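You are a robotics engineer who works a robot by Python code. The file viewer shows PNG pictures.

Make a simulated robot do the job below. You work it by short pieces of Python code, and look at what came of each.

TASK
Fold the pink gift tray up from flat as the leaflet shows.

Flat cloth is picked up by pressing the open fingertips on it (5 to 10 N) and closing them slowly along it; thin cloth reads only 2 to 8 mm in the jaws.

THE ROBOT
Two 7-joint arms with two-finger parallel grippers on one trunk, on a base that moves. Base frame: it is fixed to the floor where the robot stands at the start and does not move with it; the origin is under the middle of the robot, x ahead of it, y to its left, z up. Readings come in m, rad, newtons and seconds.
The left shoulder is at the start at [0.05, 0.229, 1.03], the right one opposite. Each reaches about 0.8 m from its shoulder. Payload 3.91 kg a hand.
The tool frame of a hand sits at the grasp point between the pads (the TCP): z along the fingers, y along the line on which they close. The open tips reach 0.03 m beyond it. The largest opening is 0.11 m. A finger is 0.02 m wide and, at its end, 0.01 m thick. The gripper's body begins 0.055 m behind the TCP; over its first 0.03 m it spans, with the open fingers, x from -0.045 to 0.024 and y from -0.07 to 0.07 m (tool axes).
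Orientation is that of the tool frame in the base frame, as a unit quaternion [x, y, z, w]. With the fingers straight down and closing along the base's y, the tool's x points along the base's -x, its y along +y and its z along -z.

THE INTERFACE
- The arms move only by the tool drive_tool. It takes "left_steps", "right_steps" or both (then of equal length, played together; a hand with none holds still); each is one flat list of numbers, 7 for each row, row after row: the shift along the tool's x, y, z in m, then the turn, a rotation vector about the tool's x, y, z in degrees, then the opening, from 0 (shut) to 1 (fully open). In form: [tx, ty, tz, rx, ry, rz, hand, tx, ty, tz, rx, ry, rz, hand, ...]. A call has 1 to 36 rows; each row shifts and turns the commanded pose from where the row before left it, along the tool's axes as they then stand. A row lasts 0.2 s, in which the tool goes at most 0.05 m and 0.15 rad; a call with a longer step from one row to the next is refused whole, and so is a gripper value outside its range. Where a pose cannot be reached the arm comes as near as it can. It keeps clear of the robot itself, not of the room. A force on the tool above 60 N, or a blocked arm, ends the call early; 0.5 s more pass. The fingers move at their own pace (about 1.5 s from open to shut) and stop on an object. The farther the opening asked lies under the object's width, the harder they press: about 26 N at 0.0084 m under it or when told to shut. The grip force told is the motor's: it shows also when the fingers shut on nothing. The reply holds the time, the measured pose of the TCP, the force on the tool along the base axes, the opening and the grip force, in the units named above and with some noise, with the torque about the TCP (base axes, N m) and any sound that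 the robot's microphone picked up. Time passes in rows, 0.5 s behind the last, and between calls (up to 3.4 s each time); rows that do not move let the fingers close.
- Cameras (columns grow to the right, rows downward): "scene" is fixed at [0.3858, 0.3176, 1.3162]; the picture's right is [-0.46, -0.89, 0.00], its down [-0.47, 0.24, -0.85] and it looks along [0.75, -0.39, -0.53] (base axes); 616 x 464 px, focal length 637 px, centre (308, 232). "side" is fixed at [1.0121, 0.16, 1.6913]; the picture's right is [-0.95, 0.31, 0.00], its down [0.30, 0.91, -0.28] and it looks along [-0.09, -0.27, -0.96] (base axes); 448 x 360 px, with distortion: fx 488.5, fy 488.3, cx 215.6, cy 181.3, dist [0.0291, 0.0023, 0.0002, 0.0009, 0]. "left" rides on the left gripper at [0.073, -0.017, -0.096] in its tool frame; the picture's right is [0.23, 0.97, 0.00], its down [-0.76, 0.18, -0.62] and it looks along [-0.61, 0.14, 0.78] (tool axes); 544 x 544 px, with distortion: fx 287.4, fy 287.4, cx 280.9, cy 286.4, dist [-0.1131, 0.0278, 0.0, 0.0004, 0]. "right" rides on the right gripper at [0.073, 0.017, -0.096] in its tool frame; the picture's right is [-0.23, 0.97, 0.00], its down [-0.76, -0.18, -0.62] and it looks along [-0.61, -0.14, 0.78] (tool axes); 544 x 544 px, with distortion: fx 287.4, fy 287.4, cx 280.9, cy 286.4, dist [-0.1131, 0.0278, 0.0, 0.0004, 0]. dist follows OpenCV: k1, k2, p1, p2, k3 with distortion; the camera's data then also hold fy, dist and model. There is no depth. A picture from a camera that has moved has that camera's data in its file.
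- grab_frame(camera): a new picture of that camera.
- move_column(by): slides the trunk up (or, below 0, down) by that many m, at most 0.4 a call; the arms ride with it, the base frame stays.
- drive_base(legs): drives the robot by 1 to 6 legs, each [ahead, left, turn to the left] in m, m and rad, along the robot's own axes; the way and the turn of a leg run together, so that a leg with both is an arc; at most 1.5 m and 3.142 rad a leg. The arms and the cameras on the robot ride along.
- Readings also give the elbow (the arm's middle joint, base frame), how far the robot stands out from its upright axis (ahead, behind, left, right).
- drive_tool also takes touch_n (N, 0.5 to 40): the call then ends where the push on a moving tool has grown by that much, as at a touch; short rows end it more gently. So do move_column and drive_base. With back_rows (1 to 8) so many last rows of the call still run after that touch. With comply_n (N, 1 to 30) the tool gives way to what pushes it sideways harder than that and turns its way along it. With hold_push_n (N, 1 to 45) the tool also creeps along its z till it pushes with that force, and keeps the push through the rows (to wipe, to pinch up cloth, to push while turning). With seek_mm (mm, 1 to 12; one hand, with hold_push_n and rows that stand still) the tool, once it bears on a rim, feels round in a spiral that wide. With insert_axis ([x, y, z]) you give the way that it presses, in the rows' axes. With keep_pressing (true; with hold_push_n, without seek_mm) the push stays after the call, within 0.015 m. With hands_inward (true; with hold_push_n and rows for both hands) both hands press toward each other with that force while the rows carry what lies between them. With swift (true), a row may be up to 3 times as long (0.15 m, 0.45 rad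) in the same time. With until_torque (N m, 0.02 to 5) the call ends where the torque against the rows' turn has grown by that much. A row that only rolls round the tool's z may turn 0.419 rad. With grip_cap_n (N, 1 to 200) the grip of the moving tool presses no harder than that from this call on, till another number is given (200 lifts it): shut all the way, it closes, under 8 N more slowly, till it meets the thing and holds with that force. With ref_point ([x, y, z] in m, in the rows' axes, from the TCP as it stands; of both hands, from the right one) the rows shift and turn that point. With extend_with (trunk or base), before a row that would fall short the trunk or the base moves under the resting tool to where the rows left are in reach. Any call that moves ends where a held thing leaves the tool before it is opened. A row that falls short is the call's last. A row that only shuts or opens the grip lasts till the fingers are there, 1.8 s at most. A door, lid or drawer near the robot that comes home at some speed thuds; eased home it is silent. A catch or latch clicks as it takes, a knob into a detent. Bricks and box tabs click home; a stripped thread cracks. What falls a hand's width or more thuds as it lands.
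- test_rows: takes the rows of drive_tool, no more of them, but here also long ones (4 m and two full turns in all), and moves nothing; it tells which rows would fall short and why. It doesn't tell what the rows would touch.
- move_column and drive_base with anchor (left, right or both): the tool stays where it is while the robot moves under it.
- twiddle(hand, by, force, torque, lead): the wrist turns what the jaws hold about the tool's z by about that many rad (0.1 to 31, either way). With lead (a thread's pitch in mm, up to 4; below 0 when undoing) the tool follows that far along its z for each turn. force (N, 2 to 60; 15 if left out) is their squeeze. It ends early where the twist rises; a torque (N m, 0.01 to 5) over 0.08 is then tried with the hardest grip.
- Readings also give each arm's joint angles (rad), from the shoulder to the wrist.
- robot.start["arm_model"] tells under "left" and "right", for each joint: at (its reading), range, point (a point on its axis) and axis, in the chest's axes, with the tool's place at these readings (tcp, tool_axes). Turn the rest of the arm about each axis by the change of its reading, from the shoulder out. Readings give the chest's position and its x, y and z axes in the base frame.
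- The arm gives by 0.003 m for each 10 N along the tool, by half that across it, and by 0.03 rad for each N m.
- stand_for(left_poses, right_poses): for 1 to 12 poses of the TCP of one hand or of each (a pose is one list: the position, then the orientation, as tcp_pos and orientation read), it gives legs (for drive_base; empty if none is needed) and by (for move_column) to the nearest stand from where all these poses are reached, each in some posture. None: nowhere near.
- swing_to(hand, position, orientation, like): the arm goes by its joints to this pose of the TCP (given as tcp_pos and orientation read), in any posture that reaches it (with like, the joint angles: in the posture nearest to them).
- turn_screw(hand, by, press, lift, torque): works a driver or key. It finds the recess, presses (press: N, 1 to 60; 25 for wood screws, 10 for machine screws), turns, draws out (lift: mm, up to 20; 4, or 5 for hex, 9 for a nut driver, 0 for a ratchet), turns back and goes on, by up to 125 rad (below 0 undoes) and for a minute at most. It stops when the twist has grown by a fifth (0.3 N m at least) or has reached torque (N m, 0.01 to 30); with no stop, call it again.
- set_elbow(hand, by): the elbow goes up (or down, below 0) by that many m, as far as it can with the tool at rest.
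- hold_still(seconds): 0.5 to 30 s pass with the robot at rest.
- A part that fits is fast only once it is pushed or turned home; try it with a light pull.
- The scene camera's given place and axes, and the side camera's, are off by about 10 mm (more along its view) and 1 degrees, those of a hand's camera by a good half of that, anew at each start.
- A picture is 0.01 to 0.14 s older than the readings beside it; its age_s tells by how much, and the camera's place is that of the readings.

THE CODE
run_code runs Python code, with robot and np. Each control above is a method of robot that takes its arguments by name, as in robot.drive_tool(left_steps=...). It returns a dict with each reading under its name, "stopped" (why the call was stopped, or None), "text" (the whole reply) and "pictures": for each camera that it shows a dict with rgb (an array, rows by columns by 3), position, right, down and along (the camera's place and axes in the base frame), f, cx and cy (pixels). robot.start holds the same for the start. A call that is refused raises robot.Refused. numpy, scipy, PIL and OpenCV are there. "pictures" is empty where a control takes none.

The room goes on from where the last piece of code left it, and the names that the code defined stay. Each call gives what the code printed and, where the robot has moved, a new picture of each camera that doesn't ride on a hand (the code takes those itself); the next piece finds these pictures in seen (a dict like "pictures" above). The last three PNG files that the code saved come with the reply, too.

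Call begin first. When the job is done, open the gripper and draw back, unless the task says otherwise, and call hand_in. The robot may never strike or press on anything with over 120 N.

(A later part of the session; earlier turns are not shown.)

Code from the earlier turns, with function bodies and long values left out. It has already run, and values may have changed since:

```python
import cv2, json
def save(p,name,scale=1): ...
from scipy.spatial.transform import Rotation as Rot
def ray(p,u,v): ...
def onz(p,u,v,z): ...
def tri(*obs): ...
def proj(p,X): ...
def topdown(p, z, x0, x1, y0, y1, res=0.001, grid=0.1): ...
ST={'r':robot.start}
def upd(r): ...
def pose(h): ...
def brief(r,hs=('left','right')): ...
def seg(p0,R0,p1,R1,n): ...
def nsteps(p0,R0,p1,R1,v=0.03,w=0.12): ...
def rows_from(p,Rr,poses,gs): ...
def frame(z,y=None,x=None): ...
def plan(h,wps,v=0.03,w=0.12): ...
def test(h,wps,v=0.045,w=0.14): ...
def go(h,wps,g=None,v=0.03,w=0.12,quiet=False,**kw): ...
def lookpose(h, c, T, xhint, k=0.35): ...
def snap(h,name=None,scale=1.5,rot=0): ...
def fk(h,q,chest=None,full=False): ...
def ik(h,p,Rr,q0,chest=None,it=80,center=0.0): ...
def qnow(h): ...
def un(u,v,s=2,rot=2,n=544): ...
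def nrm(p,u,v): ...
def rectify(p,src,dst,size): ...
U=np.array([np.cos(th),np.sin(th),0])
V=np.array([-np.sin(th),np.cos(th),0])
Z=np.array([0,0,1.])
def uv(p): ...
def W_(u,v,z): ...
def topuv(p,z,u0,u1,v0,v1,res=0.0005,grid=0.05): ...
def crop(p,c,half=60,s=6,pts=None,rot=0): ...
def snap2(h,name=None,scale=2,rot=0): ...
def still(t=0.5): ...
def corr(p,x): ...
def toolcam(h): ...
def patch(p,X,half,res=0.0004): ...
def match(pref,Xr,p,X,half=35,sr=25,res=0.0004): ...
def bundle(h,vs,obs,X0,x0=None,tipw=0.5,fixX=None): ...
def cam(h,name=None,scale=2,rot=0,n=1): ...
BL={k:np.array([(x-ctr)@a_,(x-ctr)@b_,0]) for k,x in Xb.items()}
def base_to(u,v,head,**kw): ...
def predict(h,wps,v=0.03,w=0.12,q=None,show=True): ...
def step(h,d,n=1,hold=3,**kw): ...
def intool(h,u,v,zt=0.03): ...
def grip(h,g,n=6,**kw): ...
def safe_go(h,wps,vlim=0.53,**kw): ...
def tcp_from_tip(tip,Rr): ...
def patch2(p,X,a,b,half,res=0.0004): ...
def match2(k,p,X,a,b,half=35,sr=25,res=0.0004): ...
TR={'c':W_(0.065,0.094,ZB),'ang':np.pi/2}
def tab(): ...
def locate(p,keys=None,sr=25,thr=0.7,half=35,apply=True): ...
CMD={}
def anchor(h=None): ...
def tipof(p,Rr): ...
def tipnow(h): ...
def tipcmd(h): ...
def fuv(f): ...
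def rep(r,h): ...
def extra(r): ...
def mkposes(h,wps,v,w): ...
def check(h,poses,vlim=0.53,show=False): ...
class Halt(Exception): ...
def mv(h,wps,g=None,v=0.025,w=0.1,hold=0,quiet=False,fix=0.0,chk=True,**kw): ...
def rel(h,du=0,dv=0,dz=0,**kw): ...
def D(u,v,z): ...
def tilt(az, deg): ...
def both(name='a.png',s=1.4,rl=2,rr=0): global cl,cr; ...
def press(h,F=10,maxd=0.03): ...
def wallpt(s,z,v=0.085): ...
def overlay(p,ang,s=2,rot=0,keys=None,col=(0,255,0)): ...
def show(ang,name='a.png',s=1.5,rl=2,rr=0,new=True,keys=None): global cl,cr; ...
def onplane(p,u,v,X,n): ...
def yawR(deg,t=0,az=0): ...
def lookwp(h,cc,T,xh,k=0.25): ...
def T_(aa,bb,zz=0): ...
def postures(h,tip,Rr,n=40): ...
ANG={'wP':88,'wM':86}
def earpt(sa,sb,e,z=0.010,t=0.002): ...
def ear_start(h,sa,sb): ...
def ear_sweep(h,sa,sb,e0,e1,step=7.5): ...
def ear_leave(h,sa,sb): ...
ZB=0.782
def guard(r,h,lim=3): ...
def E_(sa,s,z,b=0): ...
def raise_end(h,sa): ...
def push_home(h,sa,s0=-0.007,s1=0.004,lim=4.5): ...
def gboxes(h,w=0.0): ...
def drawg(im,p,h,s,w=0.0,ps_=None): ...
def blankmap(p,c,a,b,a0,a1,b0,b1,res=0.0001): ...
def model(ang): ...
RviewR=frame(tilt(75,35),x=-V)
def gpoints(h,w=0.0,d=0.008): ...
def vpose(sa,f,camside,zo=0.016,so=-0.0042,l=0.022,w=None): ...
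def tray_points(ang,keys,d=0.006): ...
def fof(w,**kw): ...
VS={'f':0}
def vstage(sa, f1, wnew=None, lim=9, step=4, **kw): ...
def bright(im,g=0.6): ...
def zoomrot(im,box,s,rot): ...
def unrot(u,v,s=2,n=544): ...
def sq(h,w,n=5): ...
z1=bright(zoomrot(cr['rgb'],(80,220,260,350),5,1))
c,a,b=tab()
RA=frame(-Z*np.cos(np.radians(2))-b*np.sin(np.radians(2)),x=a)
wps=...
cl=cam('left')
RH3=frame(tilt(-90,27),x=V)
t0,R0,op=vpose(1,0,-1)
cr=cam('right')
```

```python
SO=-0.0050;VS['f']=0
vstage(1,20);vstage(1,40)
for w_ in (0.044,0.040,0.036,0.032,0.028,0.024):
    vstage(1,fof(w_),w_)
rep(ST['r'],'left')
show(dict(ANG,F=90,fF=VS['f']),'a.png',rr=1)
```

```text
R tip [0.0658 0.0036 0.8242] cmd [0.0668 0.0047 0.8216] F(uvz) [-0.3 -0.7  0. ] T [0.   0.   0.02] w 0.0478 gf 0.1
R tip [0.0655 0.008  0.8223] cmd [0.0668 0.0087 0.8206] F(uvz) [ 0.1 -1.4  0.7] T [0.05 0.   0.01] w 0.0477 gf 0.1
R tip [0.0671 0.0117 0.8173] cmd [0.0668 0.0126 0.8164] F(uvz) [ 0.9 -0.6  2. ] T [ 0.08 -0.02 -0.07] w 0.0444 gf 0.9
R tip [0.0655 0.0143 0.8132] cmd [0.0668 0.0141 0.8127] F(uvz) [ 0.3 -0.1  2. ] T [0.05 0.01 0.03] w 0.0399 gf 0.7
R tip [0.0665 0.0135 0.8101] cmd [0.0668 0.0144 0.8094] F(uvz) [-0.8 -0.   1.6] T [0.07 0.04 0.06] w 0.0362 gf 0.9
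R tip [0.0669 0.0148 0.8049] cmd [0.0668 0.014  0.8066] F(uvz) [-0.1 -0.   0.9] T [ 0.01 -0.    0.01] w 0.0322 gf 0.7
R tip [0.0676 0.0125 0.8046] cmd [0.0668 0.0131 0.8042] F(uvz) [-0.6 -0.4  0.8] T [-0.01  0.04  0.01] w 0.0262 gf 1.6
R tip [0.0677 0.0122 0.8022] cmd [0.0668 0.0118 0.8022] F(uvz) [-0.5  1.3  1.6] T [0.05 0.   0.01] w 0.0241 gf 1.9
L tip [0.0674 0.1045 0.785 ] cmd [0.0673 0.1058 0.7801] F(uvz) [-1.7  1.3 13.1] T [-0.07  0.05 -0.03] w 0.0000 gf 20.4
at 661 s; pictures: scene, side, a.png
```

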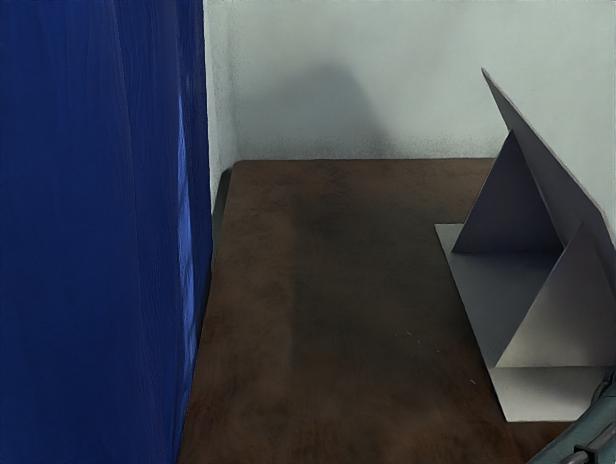

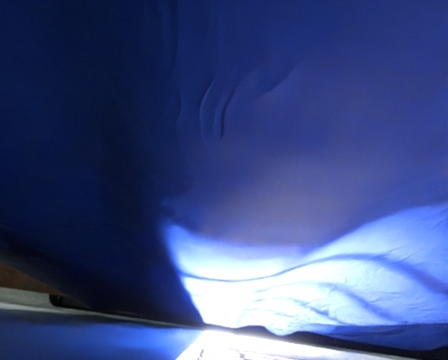

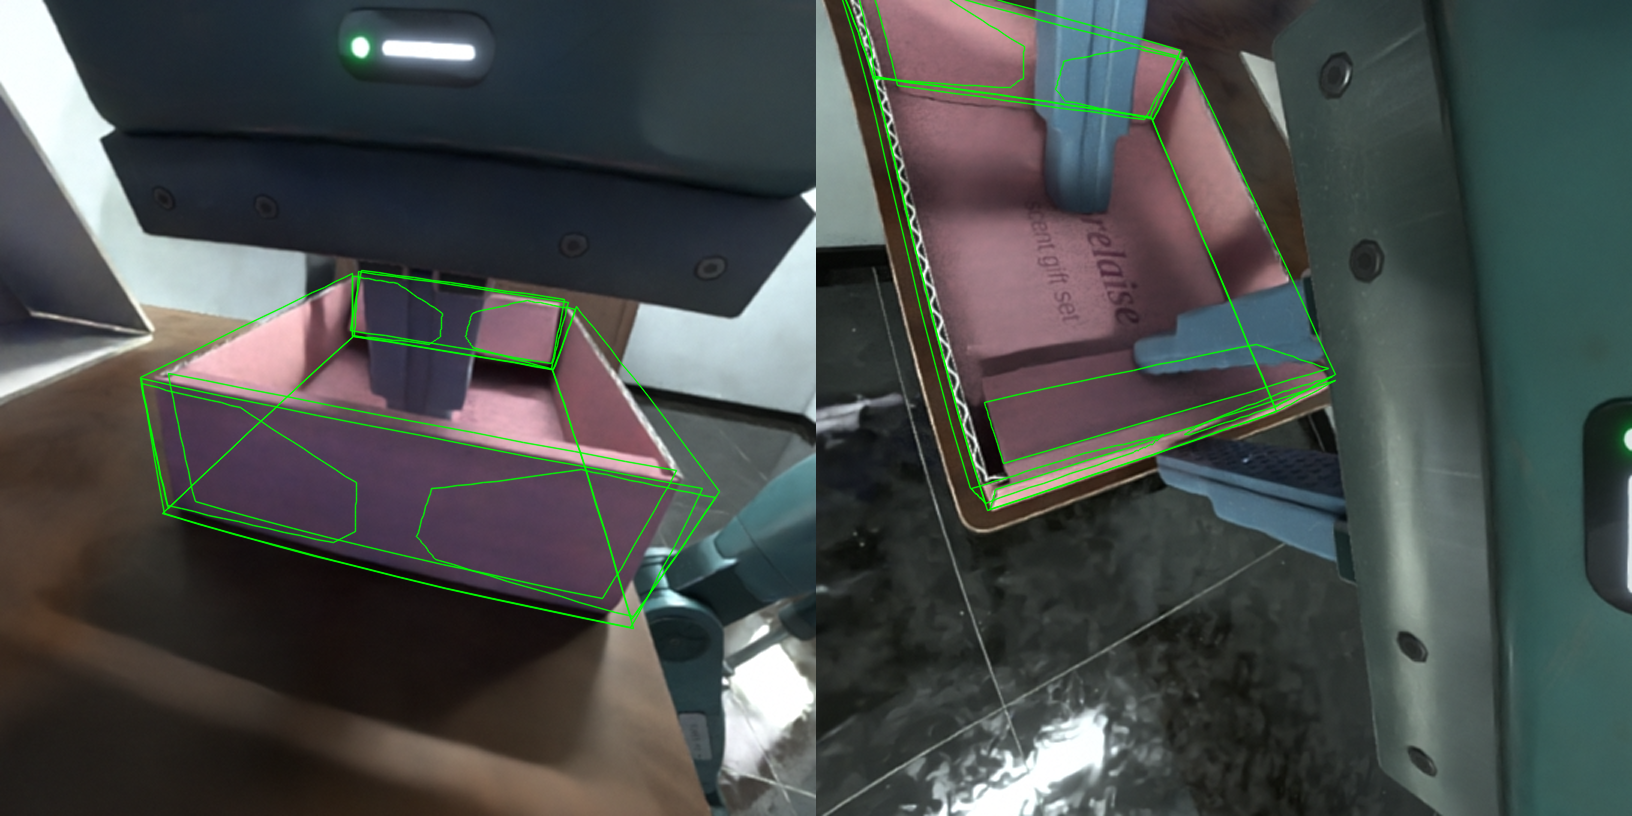

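```python
for w_ in (0.020,0.016):
    vstage(1,fof(w_),w_)
Rv_=vpose(1,180,-1)[1]
r=mv('right',[(E_(1,0.0035,0.015),Rv_)],hold=1,v=0.002,w=0.04);guard(rel('right',hold=2),'right',8)
r=mv('right',[(E_(1,0.0035,0.006),None)],hold=3,v=0.0015);guard(r,'right',8)
r=mv('right',[(E_(1,0.0016,0.006),None)],hold=1,v=0.001,quiet=True)
r=sq('right',0.012)
r=mv('right',[(E_(1,0.0002,0.006),None)],hold=1,v=0.001,quiet=True)
r=sq('right',0.008);print([k for k in r if 'sound' in k])
rep(r,'left')
cr=cam('right');z1=bright(zoomrot(cr['rgb'],(80,220,260,350),5,1));save(z1,'a.png')
```

```text
R tip [0.0676 0.0103 0.8002] cmd [0.0668 0.0102 0.8005] F(uvz) [-0.3  0.   1.4] T [-0.04  0.04  0.03] w 0.0206 gf 2.2
R tip [0.0682 0.0088 0.7981] cmd [0.0668 0.0084 0.7993] F(uvz) [-1.   1.   0.9] T [-0.    0.03  0.02] w 0.0168 gf 1.6
R tip [0.0668 0.0085 0.7961] cmd [0.0668 0.009  0.797 ] F(uvz) [-1.1 -1.2  2.7] T [0.01 0.02 0.  ] w 0.0154 gf 4.1
R tip [0.0668 0.0086 0.7959] cmd [0.0668 0.009  0.797 ] F(uvz) [-0.5 -0.4  1.6] T [-0.02  0.06  0.05] w 0.0154 gf 3.9
R tip [0.0675 0.0099 0.792 ] cmd [0.0668 0.009  0.788 ] F(uvz) [-0.9 -1.2  9.9] T [0.03 0.01 0.02] w 0.0174 gf 5.2
Traceback (most recent call last):
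  File "code85", line 6, in <module>
    r=mv('right',[(E_(1,0.0035,0.006),None)],hold=3,v=0.0015);guard(r,'right',8)
                                                              ~~~~~^^^^^^^^^^^^^
  File "code61", line 3, in guard
    if np.linalg.norm(r[h+'_mean force'])>lim: raise Halt('force')
                                               ^^^^^^^^^^^^^^^^^^^
Halt: force
at 670 s; pictures: scene, side
```

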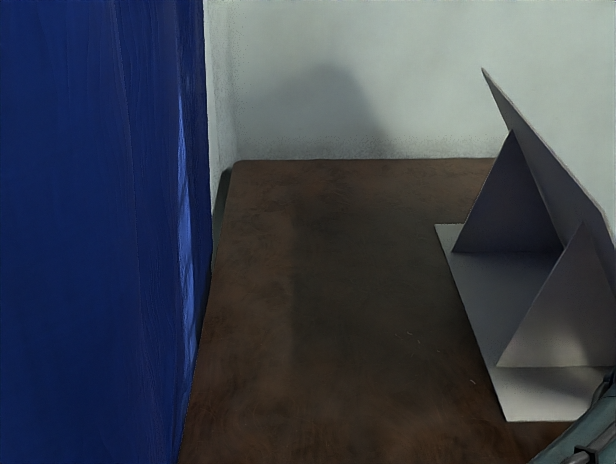

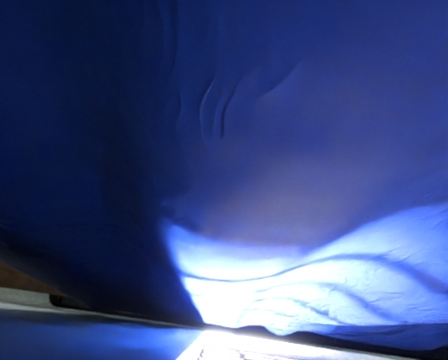

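```python
cr=cam('right');z1=bright(zoomrot(cr['rgb'],(80,220,260,350),5,1))
r=mv('right',[(E_(1,0.0035,0.017),None)],hold=3,v=0.002)
cr=cam('right');z2=bright(zoomrot(cr['rgb'],(80,220,260,350),5,1));save(np.hstack([z1,z2]),'a.png')
```

```text
R tip [0.0665 0.0077 0.7955] cmd [0.0668 0.009  0.799 ] F(uvz) [-0.4 -2.4 -2.2] T [-0.03  0.04  0.01] w 0.0164 gf 2.1
at 671 s; pictures: scene, side, a.png
```

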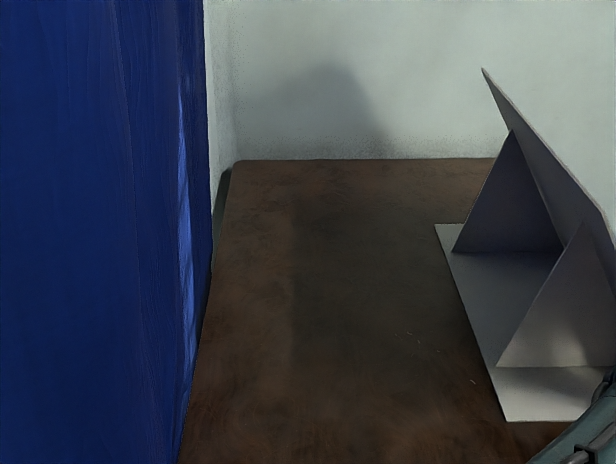

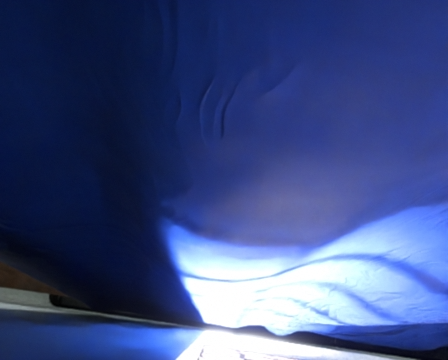

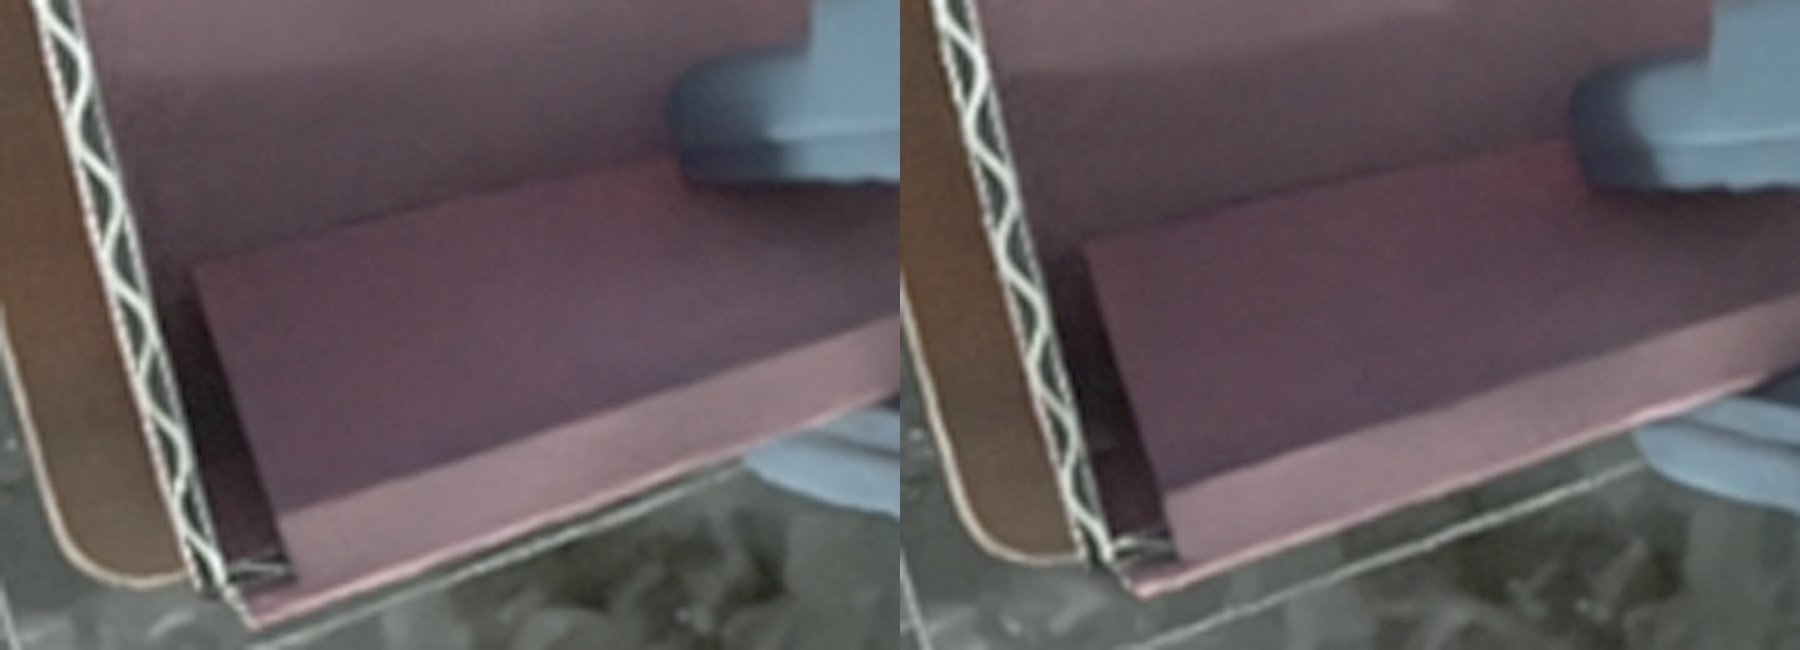

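```python
TR['c']=TR['c']-0.001*V
r=mv('right',[(E_(1,0.0015,0.017),None)],hold=2,v=0.001)
r=sq('right',0.012)
r=mv('right',[(E_(1,0.0,0.0165),None)],hold=1,v=0.001,quiet=True)
r=sq('right',0.0085)
r=sq('right',0.005)
cr=cam('right');z1=bright(zoomrot(cr['rgb'],(80,220,260,350),5,1))
r=still(3)
r=mv('right',[(E_(1,0.002,0.0165),None)],g=0.0165/0.11,hold=3,v=0.002)
r=mv('right',[(E_(1,0.0037,0.016),None),(E_(1,0.0037,0.011),None)],hold=3,v=0.0015);guard(r,'right',6)
r=mv('right',[(E_(1,0.0037,0.006),None)],hold=3,v=0.0015);guard(r,'right',6)
cr=cam('right');z2=bright(zoomrot(cr['rgb'],(80,220,260,350),5,1));save(np.hstack([z1,z2]),'a.png')
```

```text
!! stopped in row 4 (right hand): the held thing left the tool; the commanded pose is now the measured one
R tip [0.0691 0.0072 0.7982] cmd [0.0691 0.0072 0.7982] F(uvz) [ 1.5 -0.1  0.5] T [-0.02 -0.03 -0.02] w 0.0159 gf 1.4
Traceback (most recent call last):
  File "code87", line 3, in <module>
    r=mv('right',[(E_(1,0.0015,0.017),None)],hold=2,v=0.001)
  File "code41", line 44, in mv
    if 'touch_n' not in kw: rep(r,h);raise Halt('stopped')
                                     ^^^^^^^^^^^^^^^^^^^^^
Halt: stopped
at 672 s; pictures: scene, side
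```

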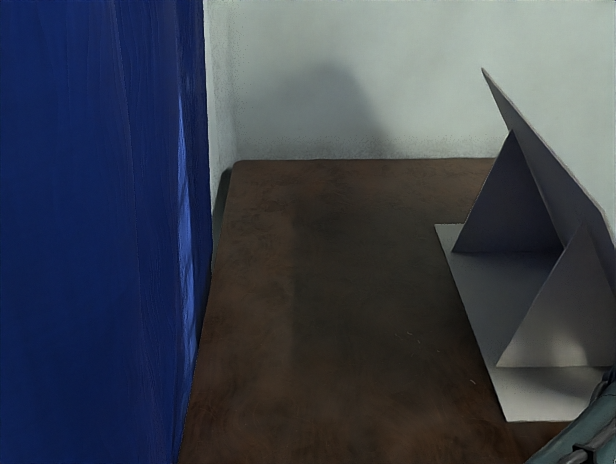

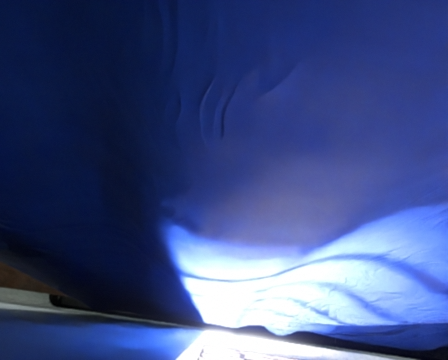

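```python
def repress(h='left',F=13):
    anchor()
    for i in range(5):
        r=rel(h,hold=3,quiet=True);f=r[h+'_mean force'][2]
        if abs(f-F)<2:break
        rel(h,dz=-np.clip((F-f)/4000,-0.002,0.002),quiet=True,v=0.001)
    rep(r,h)
def mv2(wps,**kw):
    for i in range(3):
        try: return mv('right',wps,**kw)
        except Halt:
            if 'held thing' not in str(ST['r']['stopped']): raise
            repress()
def sq2(w):
    r=sq('right',w)
    if r['stopped']: repress()
    return r
repress()
r=mv2([(E_(1,0.0015,0.017),Rv_)],hold=2,v=0.001)
r=sq2(0.012)
r=mv2([(E_(1,0.0,0.0165),None)],hold=1,v=0.001,quiet=True)
r=sq2(0.0085)
r=sq2(0.005)
cr=cam('right');z1=bright(zoomrot(cr['rgb'],(80,220,260,350),5,1))
r=still(3)
r=mv2([(E_(1,0.002,0.0165),None)],g=0.0165/0.11,hold=3,v=0.002)
r=mv2([(E_(1,0.0037,0.016),None),(E_(1,0.0037,0.011),None)],hold=3,v=0.0015);guard(r,'right',6)
r=mv2([(E_(1,0.0037,0.006),None)],hold=3,v=0.0015);guard(r,'right',6)
cr=cam('right');z2=bright(zoomrot(cr['rgb'],(80,220,260,350),5,1));save(np.hstack([z1,z2]),'a.png')
```

```text
L tip [0.0699 0.105  0.7868] cmd [0.0699 0.105  0.7812] F(uvz) [-2.   0.8 10.2] T [-0.03  0.05  0.  ] w 0.0000 gf 20.3
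R tip [0.0651 0.0083 0.7971] cmd [0.0668 0.006  0.799 ] F(uvz) [1.  1.2 0.6] T [ 0.03 -0.04 -0.01] w 0.0159 gf 0.3
R tip [0.0652 0.008  0.7971] cmd [0.0668 0.006  0.799 ] F(uvz) [-0.7  0.1  0.3] T [0.11 0.01 0.03] w 0.0141 gf 5.8
R tip [0.0644 0.0055 0.7994] cmd [0.0668 0.0045 0.7985] F(uvz) [ 1.8  1.9 -0.2] T [0.26 0.05 0.03] w 0.0128 gf 12.9
R tip [0.0643 0.0057 0.7994] cmd [0.0668 0.0045 0.7985] F(uvz) [1.8 0.4 0.1] T [ 0.36  0.02 -0.01] w 0.0122 gf 26.0
R tip [0.0653 0.0086 0.7984] cmd [0.0668 0.0065 0.7985] F(uvz) [ 0.1 -0.6  0.8] T [-0.03  0.03 -0.01] w 0.0165 gf 0.5
R tip [0.0652 0.0085 0.7941] cmd [0.0668 0.0082 0.793 ] F(uvz) [-0.8 -3.1  2.7] T [-0.11  0.01  0.03] w 0.0171 gf 2.0
R tip [0.0662 0.0095 0.7899] cmd [0.0668 0.0082 0.788 ] F(uvz) [ 0.3 -3.4  3.7] T [-0.06 -0.03 -0.02] w 0.0175 gf 2.0
at 693 s; pictures: scene, side, a.png
```

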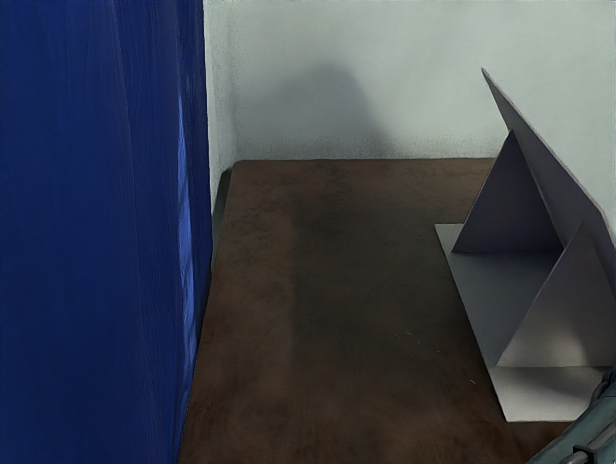

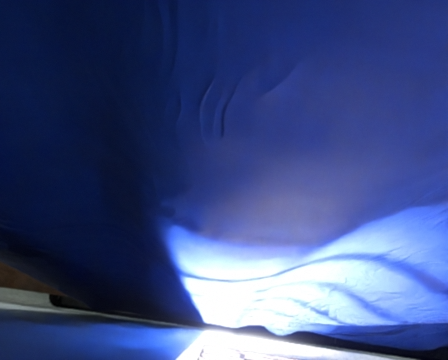

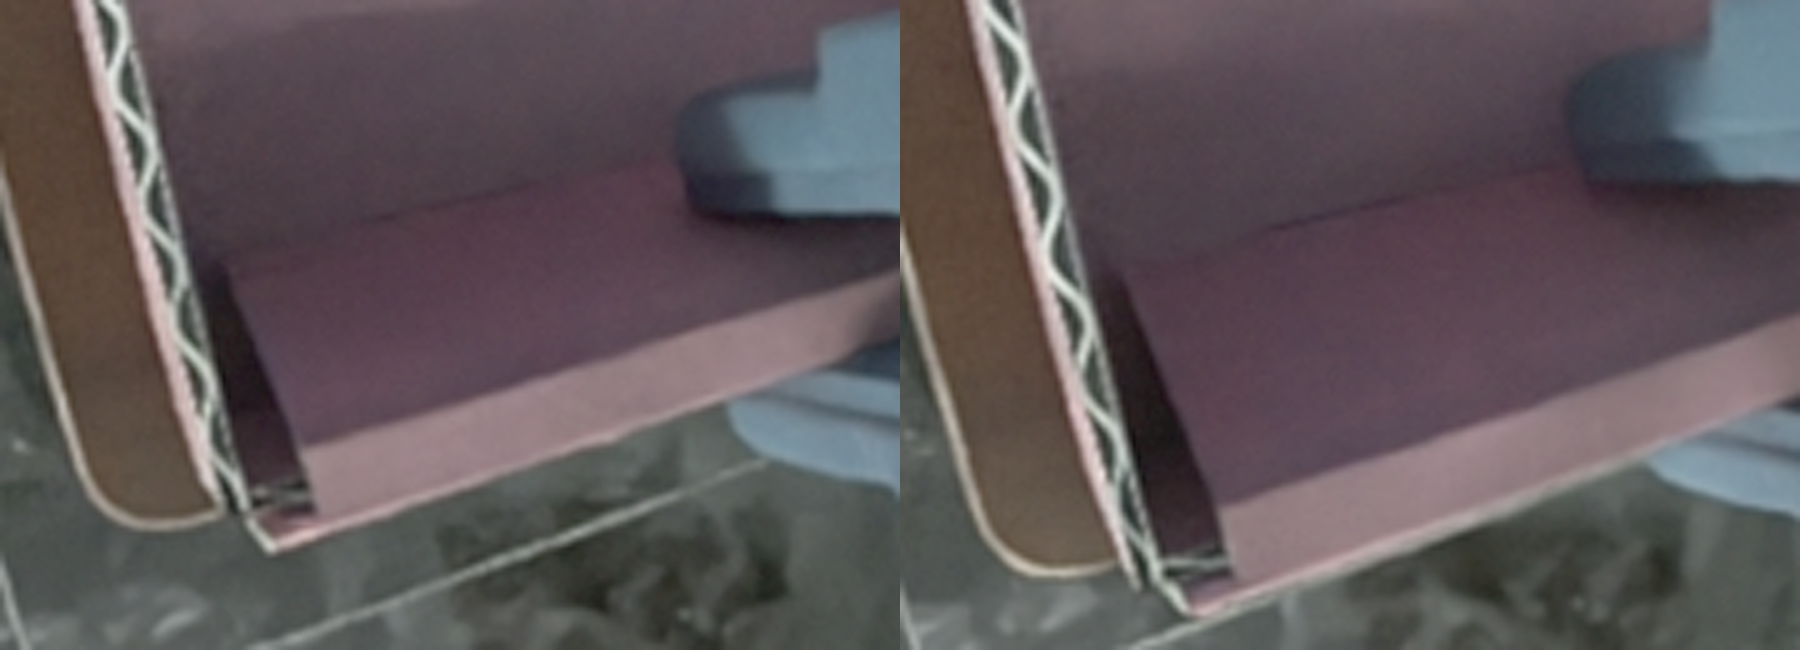

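```python
r=mv2([(E_(1,0.0028,0.0045),None)],hold=2,v=0.001)
r=mv2([(E_(1,0.0016,0.0075),None)],hold=2,v=0.001)
r=sq2(0.0125)
r=mv2([(E_(1,0.0003,0.0085),None)],hold=2,v=0.001)
r=sq2(0.009)
cr=cam('right');z1=bright(zoomrot(cr['rgb'],(80,220,260,350),5,1));save(z1,'a.png')
```

```text
R tip [0.065  0.0087 0.7892] cmd [0.0668 0.0073 0.7865] F(uvz) [ 1.5 -0.5  3.3] T [ 0.   -0.05  0.01] w 0.0172 gf 1.8
R tip [0.065  0.0074 0.7898] cmd [0.0668 0.0061 0.7895] F(uvz) [0.  0.4 0.2] T [ 0.05 -0.02 -0.04] w 0.0168 gf 0.2
R tip [0.0654 0.0076 0.7912] cmd [0.0668 0.0061 0.7895] F(uvz) [-0.7 -0.6 -0. ] T [ 0.07 -0.02 -0.01] w 0.0143 gf 6.6
R tip [0.0655 0.0075 0.7912] cmd [0.0668 0.0048 0.7905] F(uvz) [-2.1 -0.6  1.3] T [ 0.09  0.02 -0.02] w 0.0143 gf 6.8
R tip [0.0648 0.0071 0.7913] cmd [0.0668 0.0048 0.7905] F(uvz) [-1.8 -1.   1.6] T [ 0.12 -0.03 -0.03] w 0.0128 gf 11.4
at 699 s; pictures: scene, side, a.png
```

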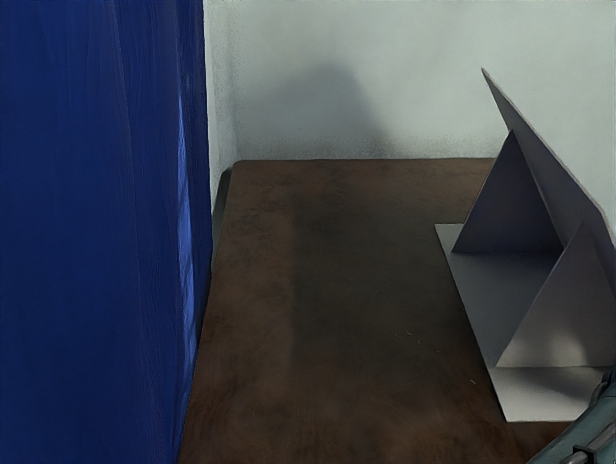

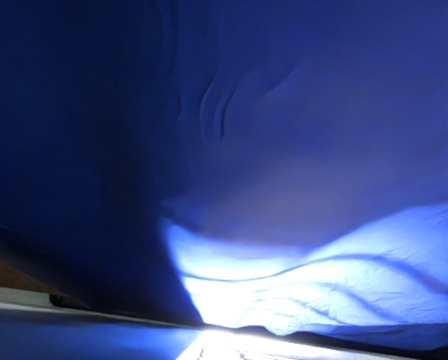

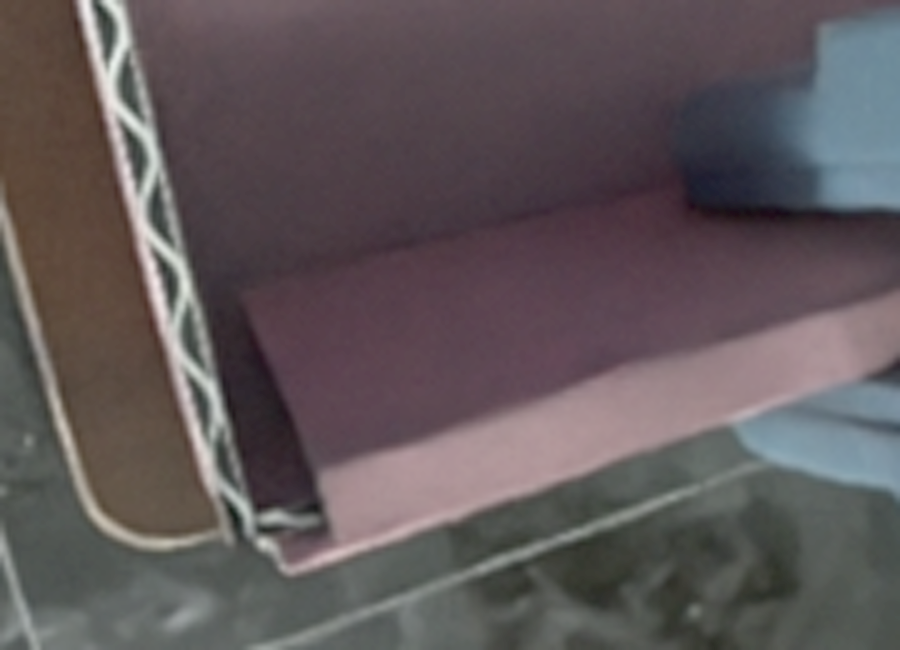

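```python
zs=[]
for k in range(3):
    r=sq2(0.0055)
    if r['right_grip_width']<0.0085: break
    r=sq2(0.0135)
    r=mv2([(E_(1,0.0,0.0075),None)],hold=1,v=0.001,quiet=True)
    r=sq2(0.009)
cr=cam('right');z1=bright(zoomrot(cr['rgb'],(80,220,260,350),5,1));save(z1,'a.png')
print([l for l in r['text'].split('\n') if 'sound' in l or 'click' in l])
```

```text
R tip [0.0665 0.0047 0.7912] cmd [0.0668 0.0048 0.7905] F(uvz) [-1.8 -3.8  2.4] T [-0.16  0.07  0.01] w 0.0062 gf 16.6
[]
at 700 s; pictures: scene, side, a.png
```

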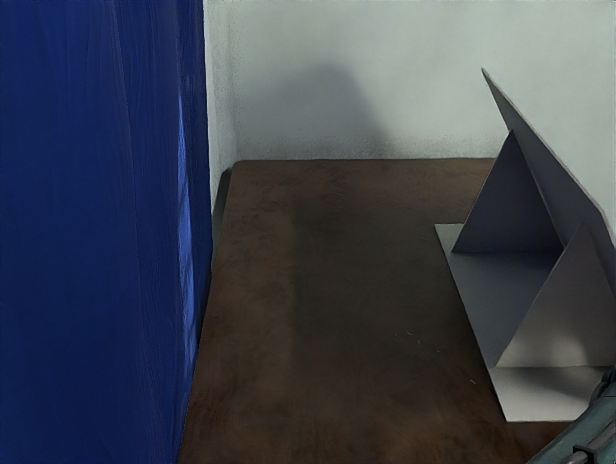

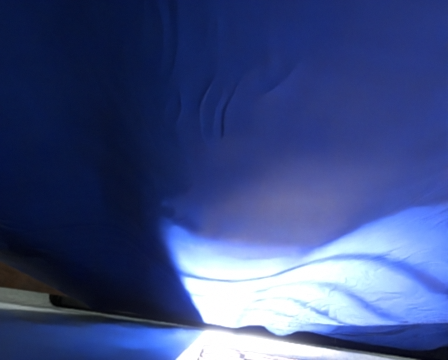

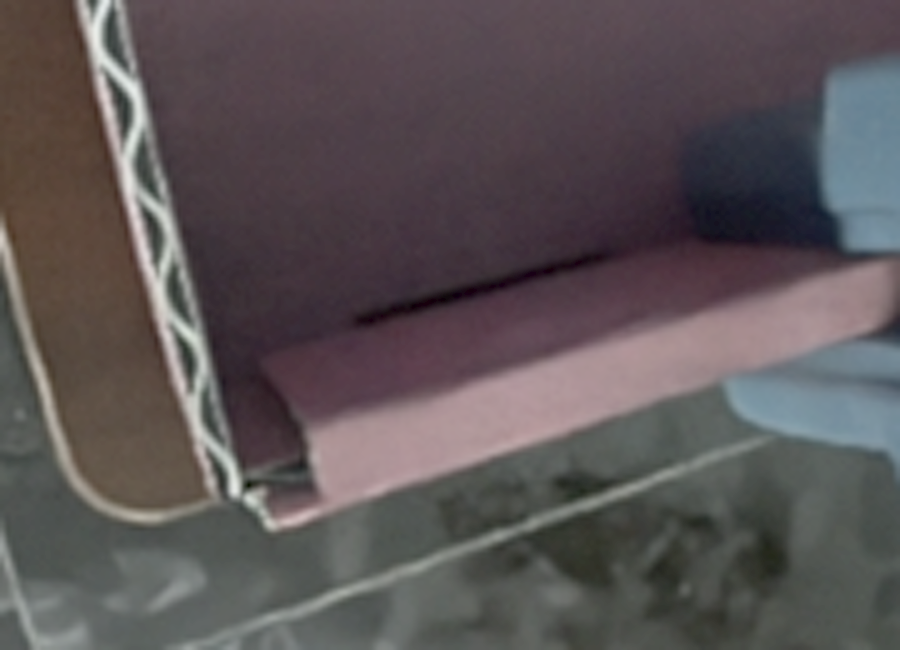

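```python
r=sq('right',0.03);anchor('right')
r=still(2);extra(r)
cr=cam('right');z1=bright(zoomrot(cr['rgb'],(80,220,260,350),5,1));save(z1,'a.png')
rel('right',dz=0.05,v=0.008,fix=0.7)
mv('right',[((0.05,-0.08,0.89),None),((0.03,-0.14,0.89),RviewR)],g=1.0,fix=0.5)
rel('left',dz=0.02,v=0.005,fix=1.0,hold=1)
mv('left',[((0.067,0.10,0.88),None)],v=0.012)
mv('left',[((0.075,0.085,0.88),yawR(180,8,180))],g=1.0,fix=0.5,w=0.13,hold=2)
ANG.update(F=90,fF=180,wP=90,wM=90)
both('b.png',1.6,rr=2)
```

```text
R tip [0.0674 0.004  0.7923] cmd [0.0668 0.0048 0.7905] F(uvz) [-0.3 -0.2  0.1] T [-0.02  0.01  0.02] w 0.0300 gf 0.2
R tip [0.0644 0.0063 0.841 ] cmd [0.0653 0.0056 0.8414] F(uvz) [-0.1 -0.2  0.2] T [0.   0.02 0.01] w 0.0300 gf 0.0
R tip [ 0.0315 -0.1399  0.8896] cmd [ 0.0308 -0.14    0.8898] F(uvz) [-0.  -0.4 -0.6] T [-0.   -0.04  0.  ] w 0.1101 gf 0.1
L tip [0.0694 0.1043 0.8   ] cmd [0.0694 0.1043 0.8   ] F(uvz) [ 0.2 -0.4 -0.7] T [0.03 0.04 0.  ] w 0.0000 gf 20.0
L tip [0.0678 0.1031 0.8809] cmd [0.067 0.1   0.88 ] F(uvz) [ 0.8 -0.3 -1.3] T [-0.01  0.02 -0.01] w 0.0000 gf 20.2
L tip [0.0739 0.0861 0.8804] cmd [0.0745 0.0855 0.8802] F(uvz) [ 0.2 -0.  -0.3] T [-0.02  0.    0.  ] w 0.1101 gf 0.1
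at 718 s; pictures: scene, side, a.png, b.png
```

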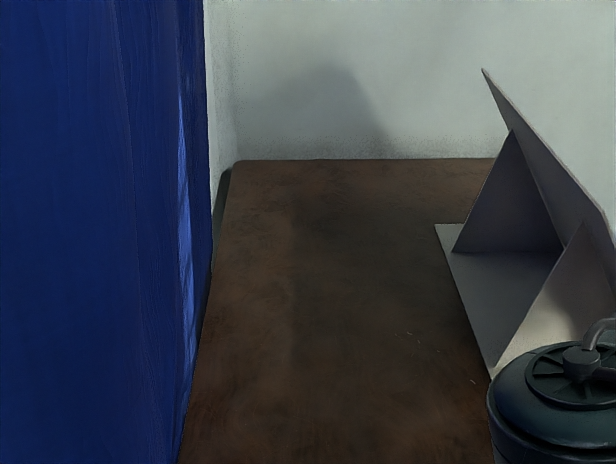

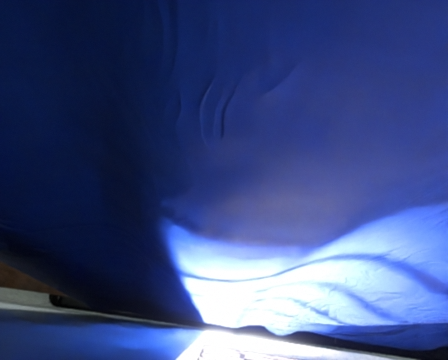

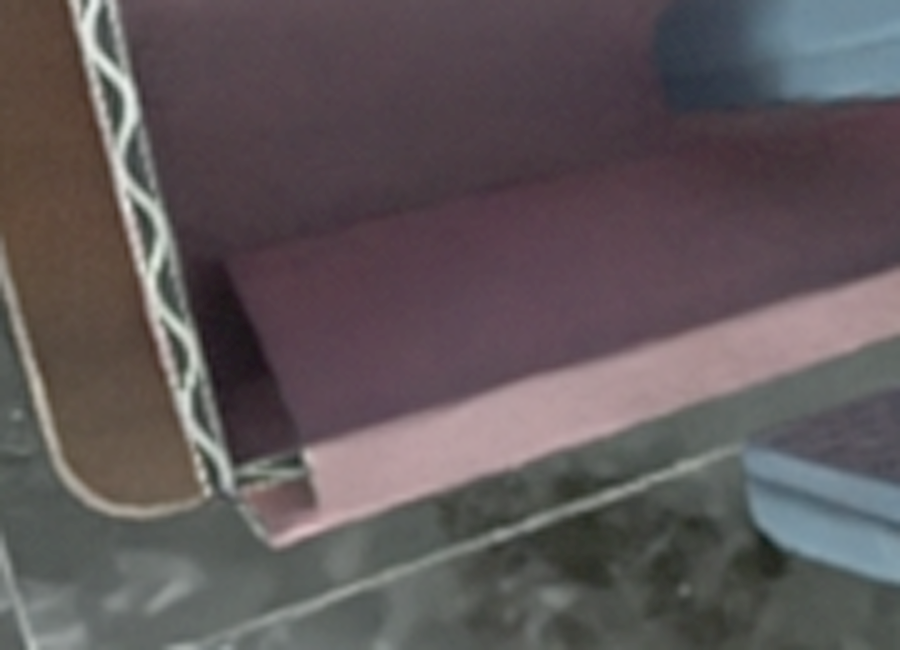

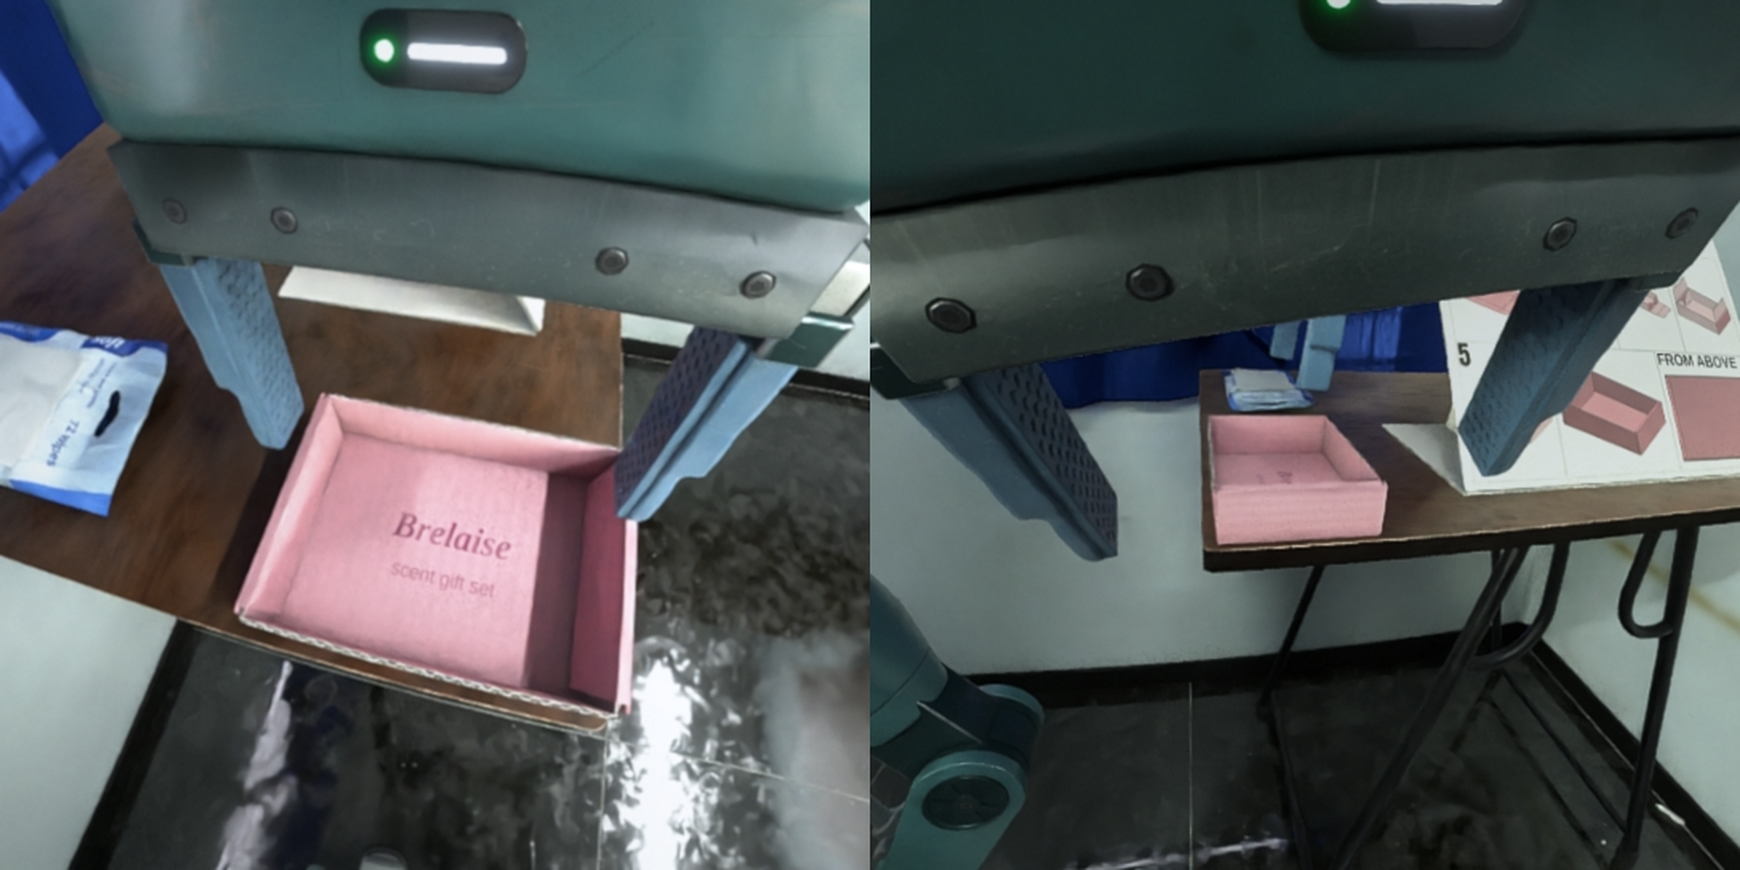

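```python
c,a,b=tab();X0_=c+BL['txt'][0]*a+BL['txt'][1]*b
X,sc=match2('txt',cl,X0_,a,b,half=60);print(sc,uv(X)-uv(X0_))
mv('left',[((0.067,0.105,0.88),RH3)],g=0.0,fix=0.5,hold=3)
mv('left',[((0.067,0.100,0.802),RH3)],v=0.012,fix=0.5,hold=1)
press('left',14)
mv('right',[((0.05,-0.06,0.88),frame(tilt(90,15),x=-U-V)),(E_(1,0.005,0.06),Rv_)],g=0.026/0.11,fix=0.7,hold=3)
mv('right',[(E_(1,0.0055,0.045),Rv_)],fix=0.5,hold=2,v=0.005)
cr=cam('right');c,a,b=tab()
X,sc=match2('txt',cr,X0_,a,b,half=60);print(sc,uv(X)-uv(X0_))
save(np.hstack([bright(zoomrot(cr['rgb'],(100,130,340,370),3.5,1)),bright(overlay(cr,ANG,3.5,1,keys=['base','F','fF','wM'])[455:1295,350:1190])]),'a.png')
```

```text
0.8486179 [ 0.0017 -0.0023  0.    ]
L tip [0.0678 0.1061 0.8786] cmd [0.0674 0.1056 0.8793] F(uvz) [ 0.2 -0.1  0. ] T [-0.    0.01  0.  ] w 0.0003 gf 20.8
L tip [0.0657 0.0979 0.8022] cmd [0.0664 0.0989 0.8021] F(uvz) [-0.5 -0.9 -0.6] T [-0.01 -0.04  0.  ] w 0.0003 gf 20.9
  !! stopped in row 13 (left hand): the force on the tool changed by as much as was asked; the commanded pose now lies on the row's line, as far along as the tool got
L tip [0.0663 0.0989 0.7864] cmd [0.0663 0.0993 0.7791] F(uvz) [-1.3  0.9 13.8] T [ 0.    0.01 -0.02] w 0.0003 gf 20.5
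R tip [0.0675 0.0091 0.8422] cmd [0.0673 0.0092 0.8421] F(uvz) [ 0.2  0.1 -0.2] T [ 0.02 -0.   -0.02] w 0.0257 gf 0.1
R tip [0.0665 0.0084 0.8269] cmd [0.0667 0.0092 0.827 ] F(uvz) [ 0.3  0.6 -0.3] T [-0.01  0.02  0.  ] w 0.0257 gf 0.0
0.42368385 [ 0.0029 -0.0005  0.    ]
at 740 s; pictures: scene, side, a.png
```

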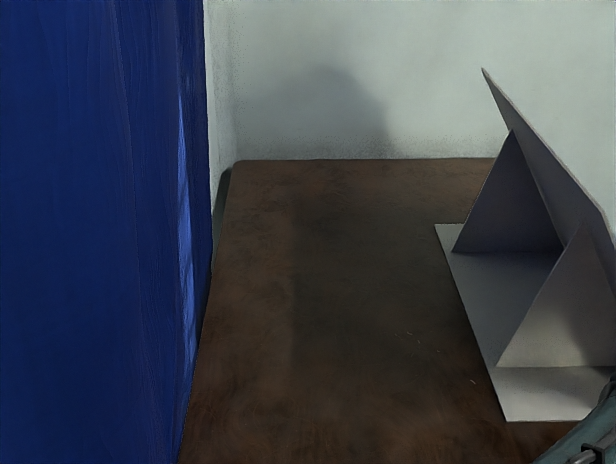

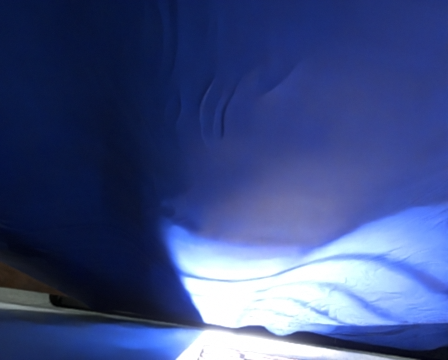

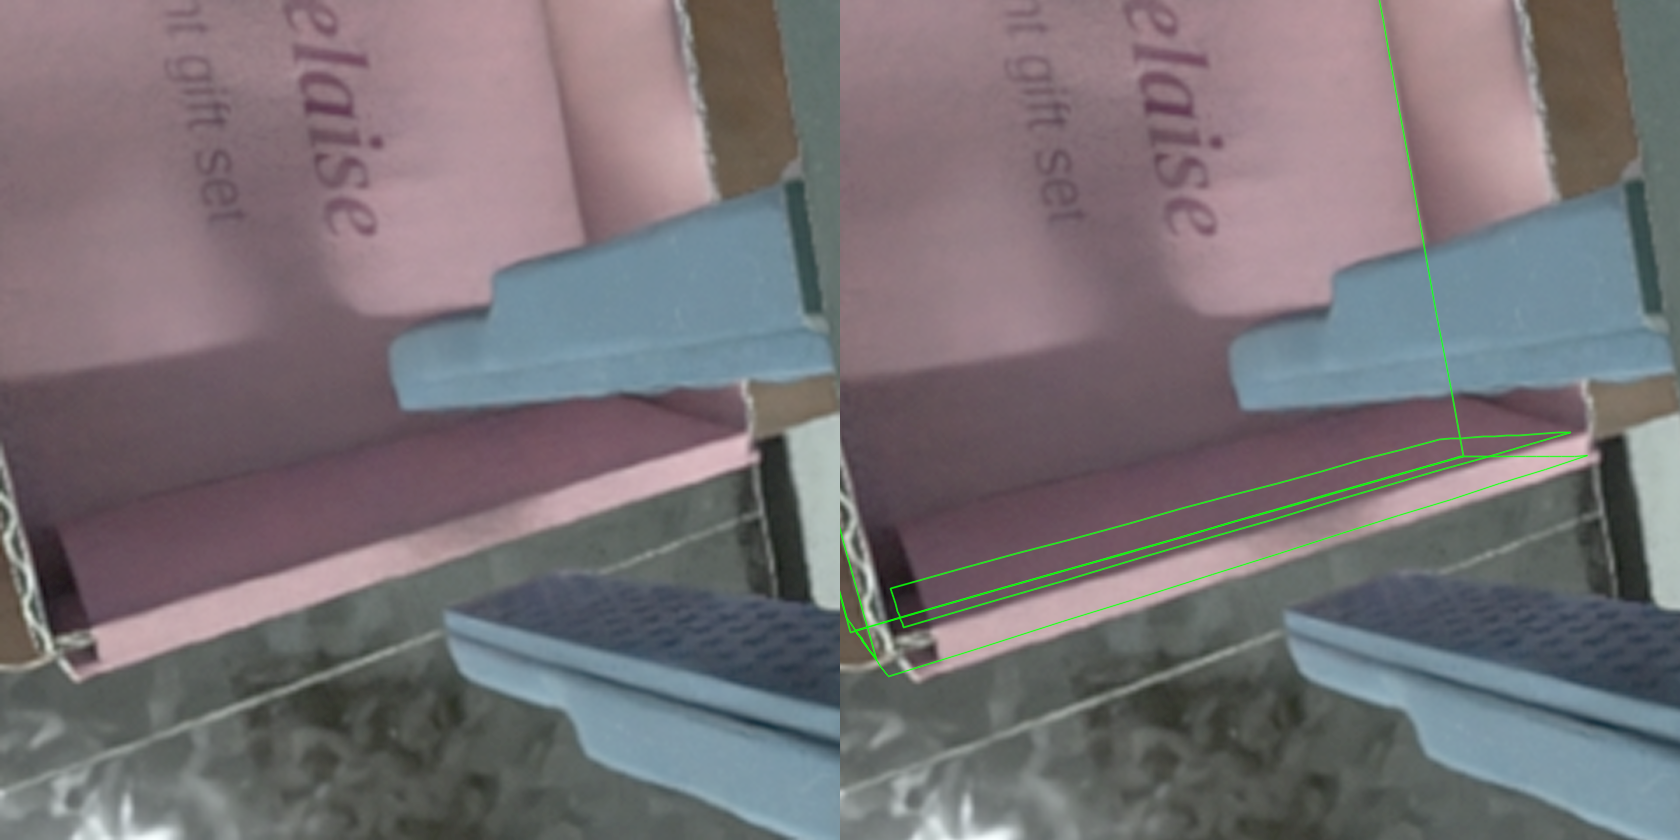

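```python
TR['c']=W_(0.069,0.0838,ZB)
r=mv2([(E_(1,0.005,0.012),None)],hold=2,v=0.005,fix=0.5);guard(r,'right',5)
r=mv2([(E_(1,0.005,0.0055),None)],hold=2,v=0.002);guard(r,'right',5)
r=sq2(0.019)
r=mv2([(E_(1,0.002,0.006),None)],hold=2,v=0.001)
r=sq2(0.014)
r=mv2([(E_(1,0.0,0.006),None)],hold=2,v=0.001)
r=sq2(0.0105)
r=sq2(0.007)
cr=cam('right');z1=bright(zoomrot(cr['rgb'],(80,220,260,350),5,1));save(z1,'a.png')
```

```text
R tip [0.0688 0.0105 0.7931] cmd [0.0688 0.0097 0.7936] F(uvz) [-0.3 -0.1  0. ] T [0.02 0.01 0.01] w 0.0257 gf 0.1
R tip [0.0696 0.008  0.7856] cmd [0.0688 0.0088 0.7875] F(uvz) [-0.3 -0.1  0.2] T [-0.02 -0.04  0.02] w 0.0257 gf 0.1
R tip [0.0694 0.0079 0.7856] cmd [0.0688 0.0088 0.7875] F(uvz) [ 0.2 -0.1  0.2] T [ 0.02 -0.    0.03] w 0.0189 gf 0.0
R tip [0.0699 0.0056 0.7883] cmd [0.0688 0.0058 0.788 ] F(uvz) [ 0.1 -0.1 -0.2] T [-0.02  0.04  0.01] w 0.0189 gf 0.0
R tip [0.0695 0.0055 0.7878] cmd [0.0688 0.0058 0.788 ] F(uvz) [ 0.   0.1 -0.1] T [0.01 0.02 0.01] w 0.0138 gf 0.7
R tip [0.0691 0.0046 0.7872] cmd [0.0688 0.0038 0.788 ] F(uvz) [1.2 1.7 0.9] T [ 0.07 -0.05 -0.03] w 0.0144 gf 1.2
R tip [0.0688 0.0041 0.7874] cmd [0.0688 0.0038 0.788 ] F(uvz) [-0.1  2.3  0.9] T [ 0.03  0.01 -0.03] w 0.0108 gf 1.6
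R tip [0.0699 0.004  0.7879] cmd [0.0688 0.0038 0.788 ] F(uvz) [-0.8  1.5  0.1] T [ 0.08  0.04 -0.02] w 0.0084 gf 0.7
at 750 s; pictures: scene, side, a.png
```

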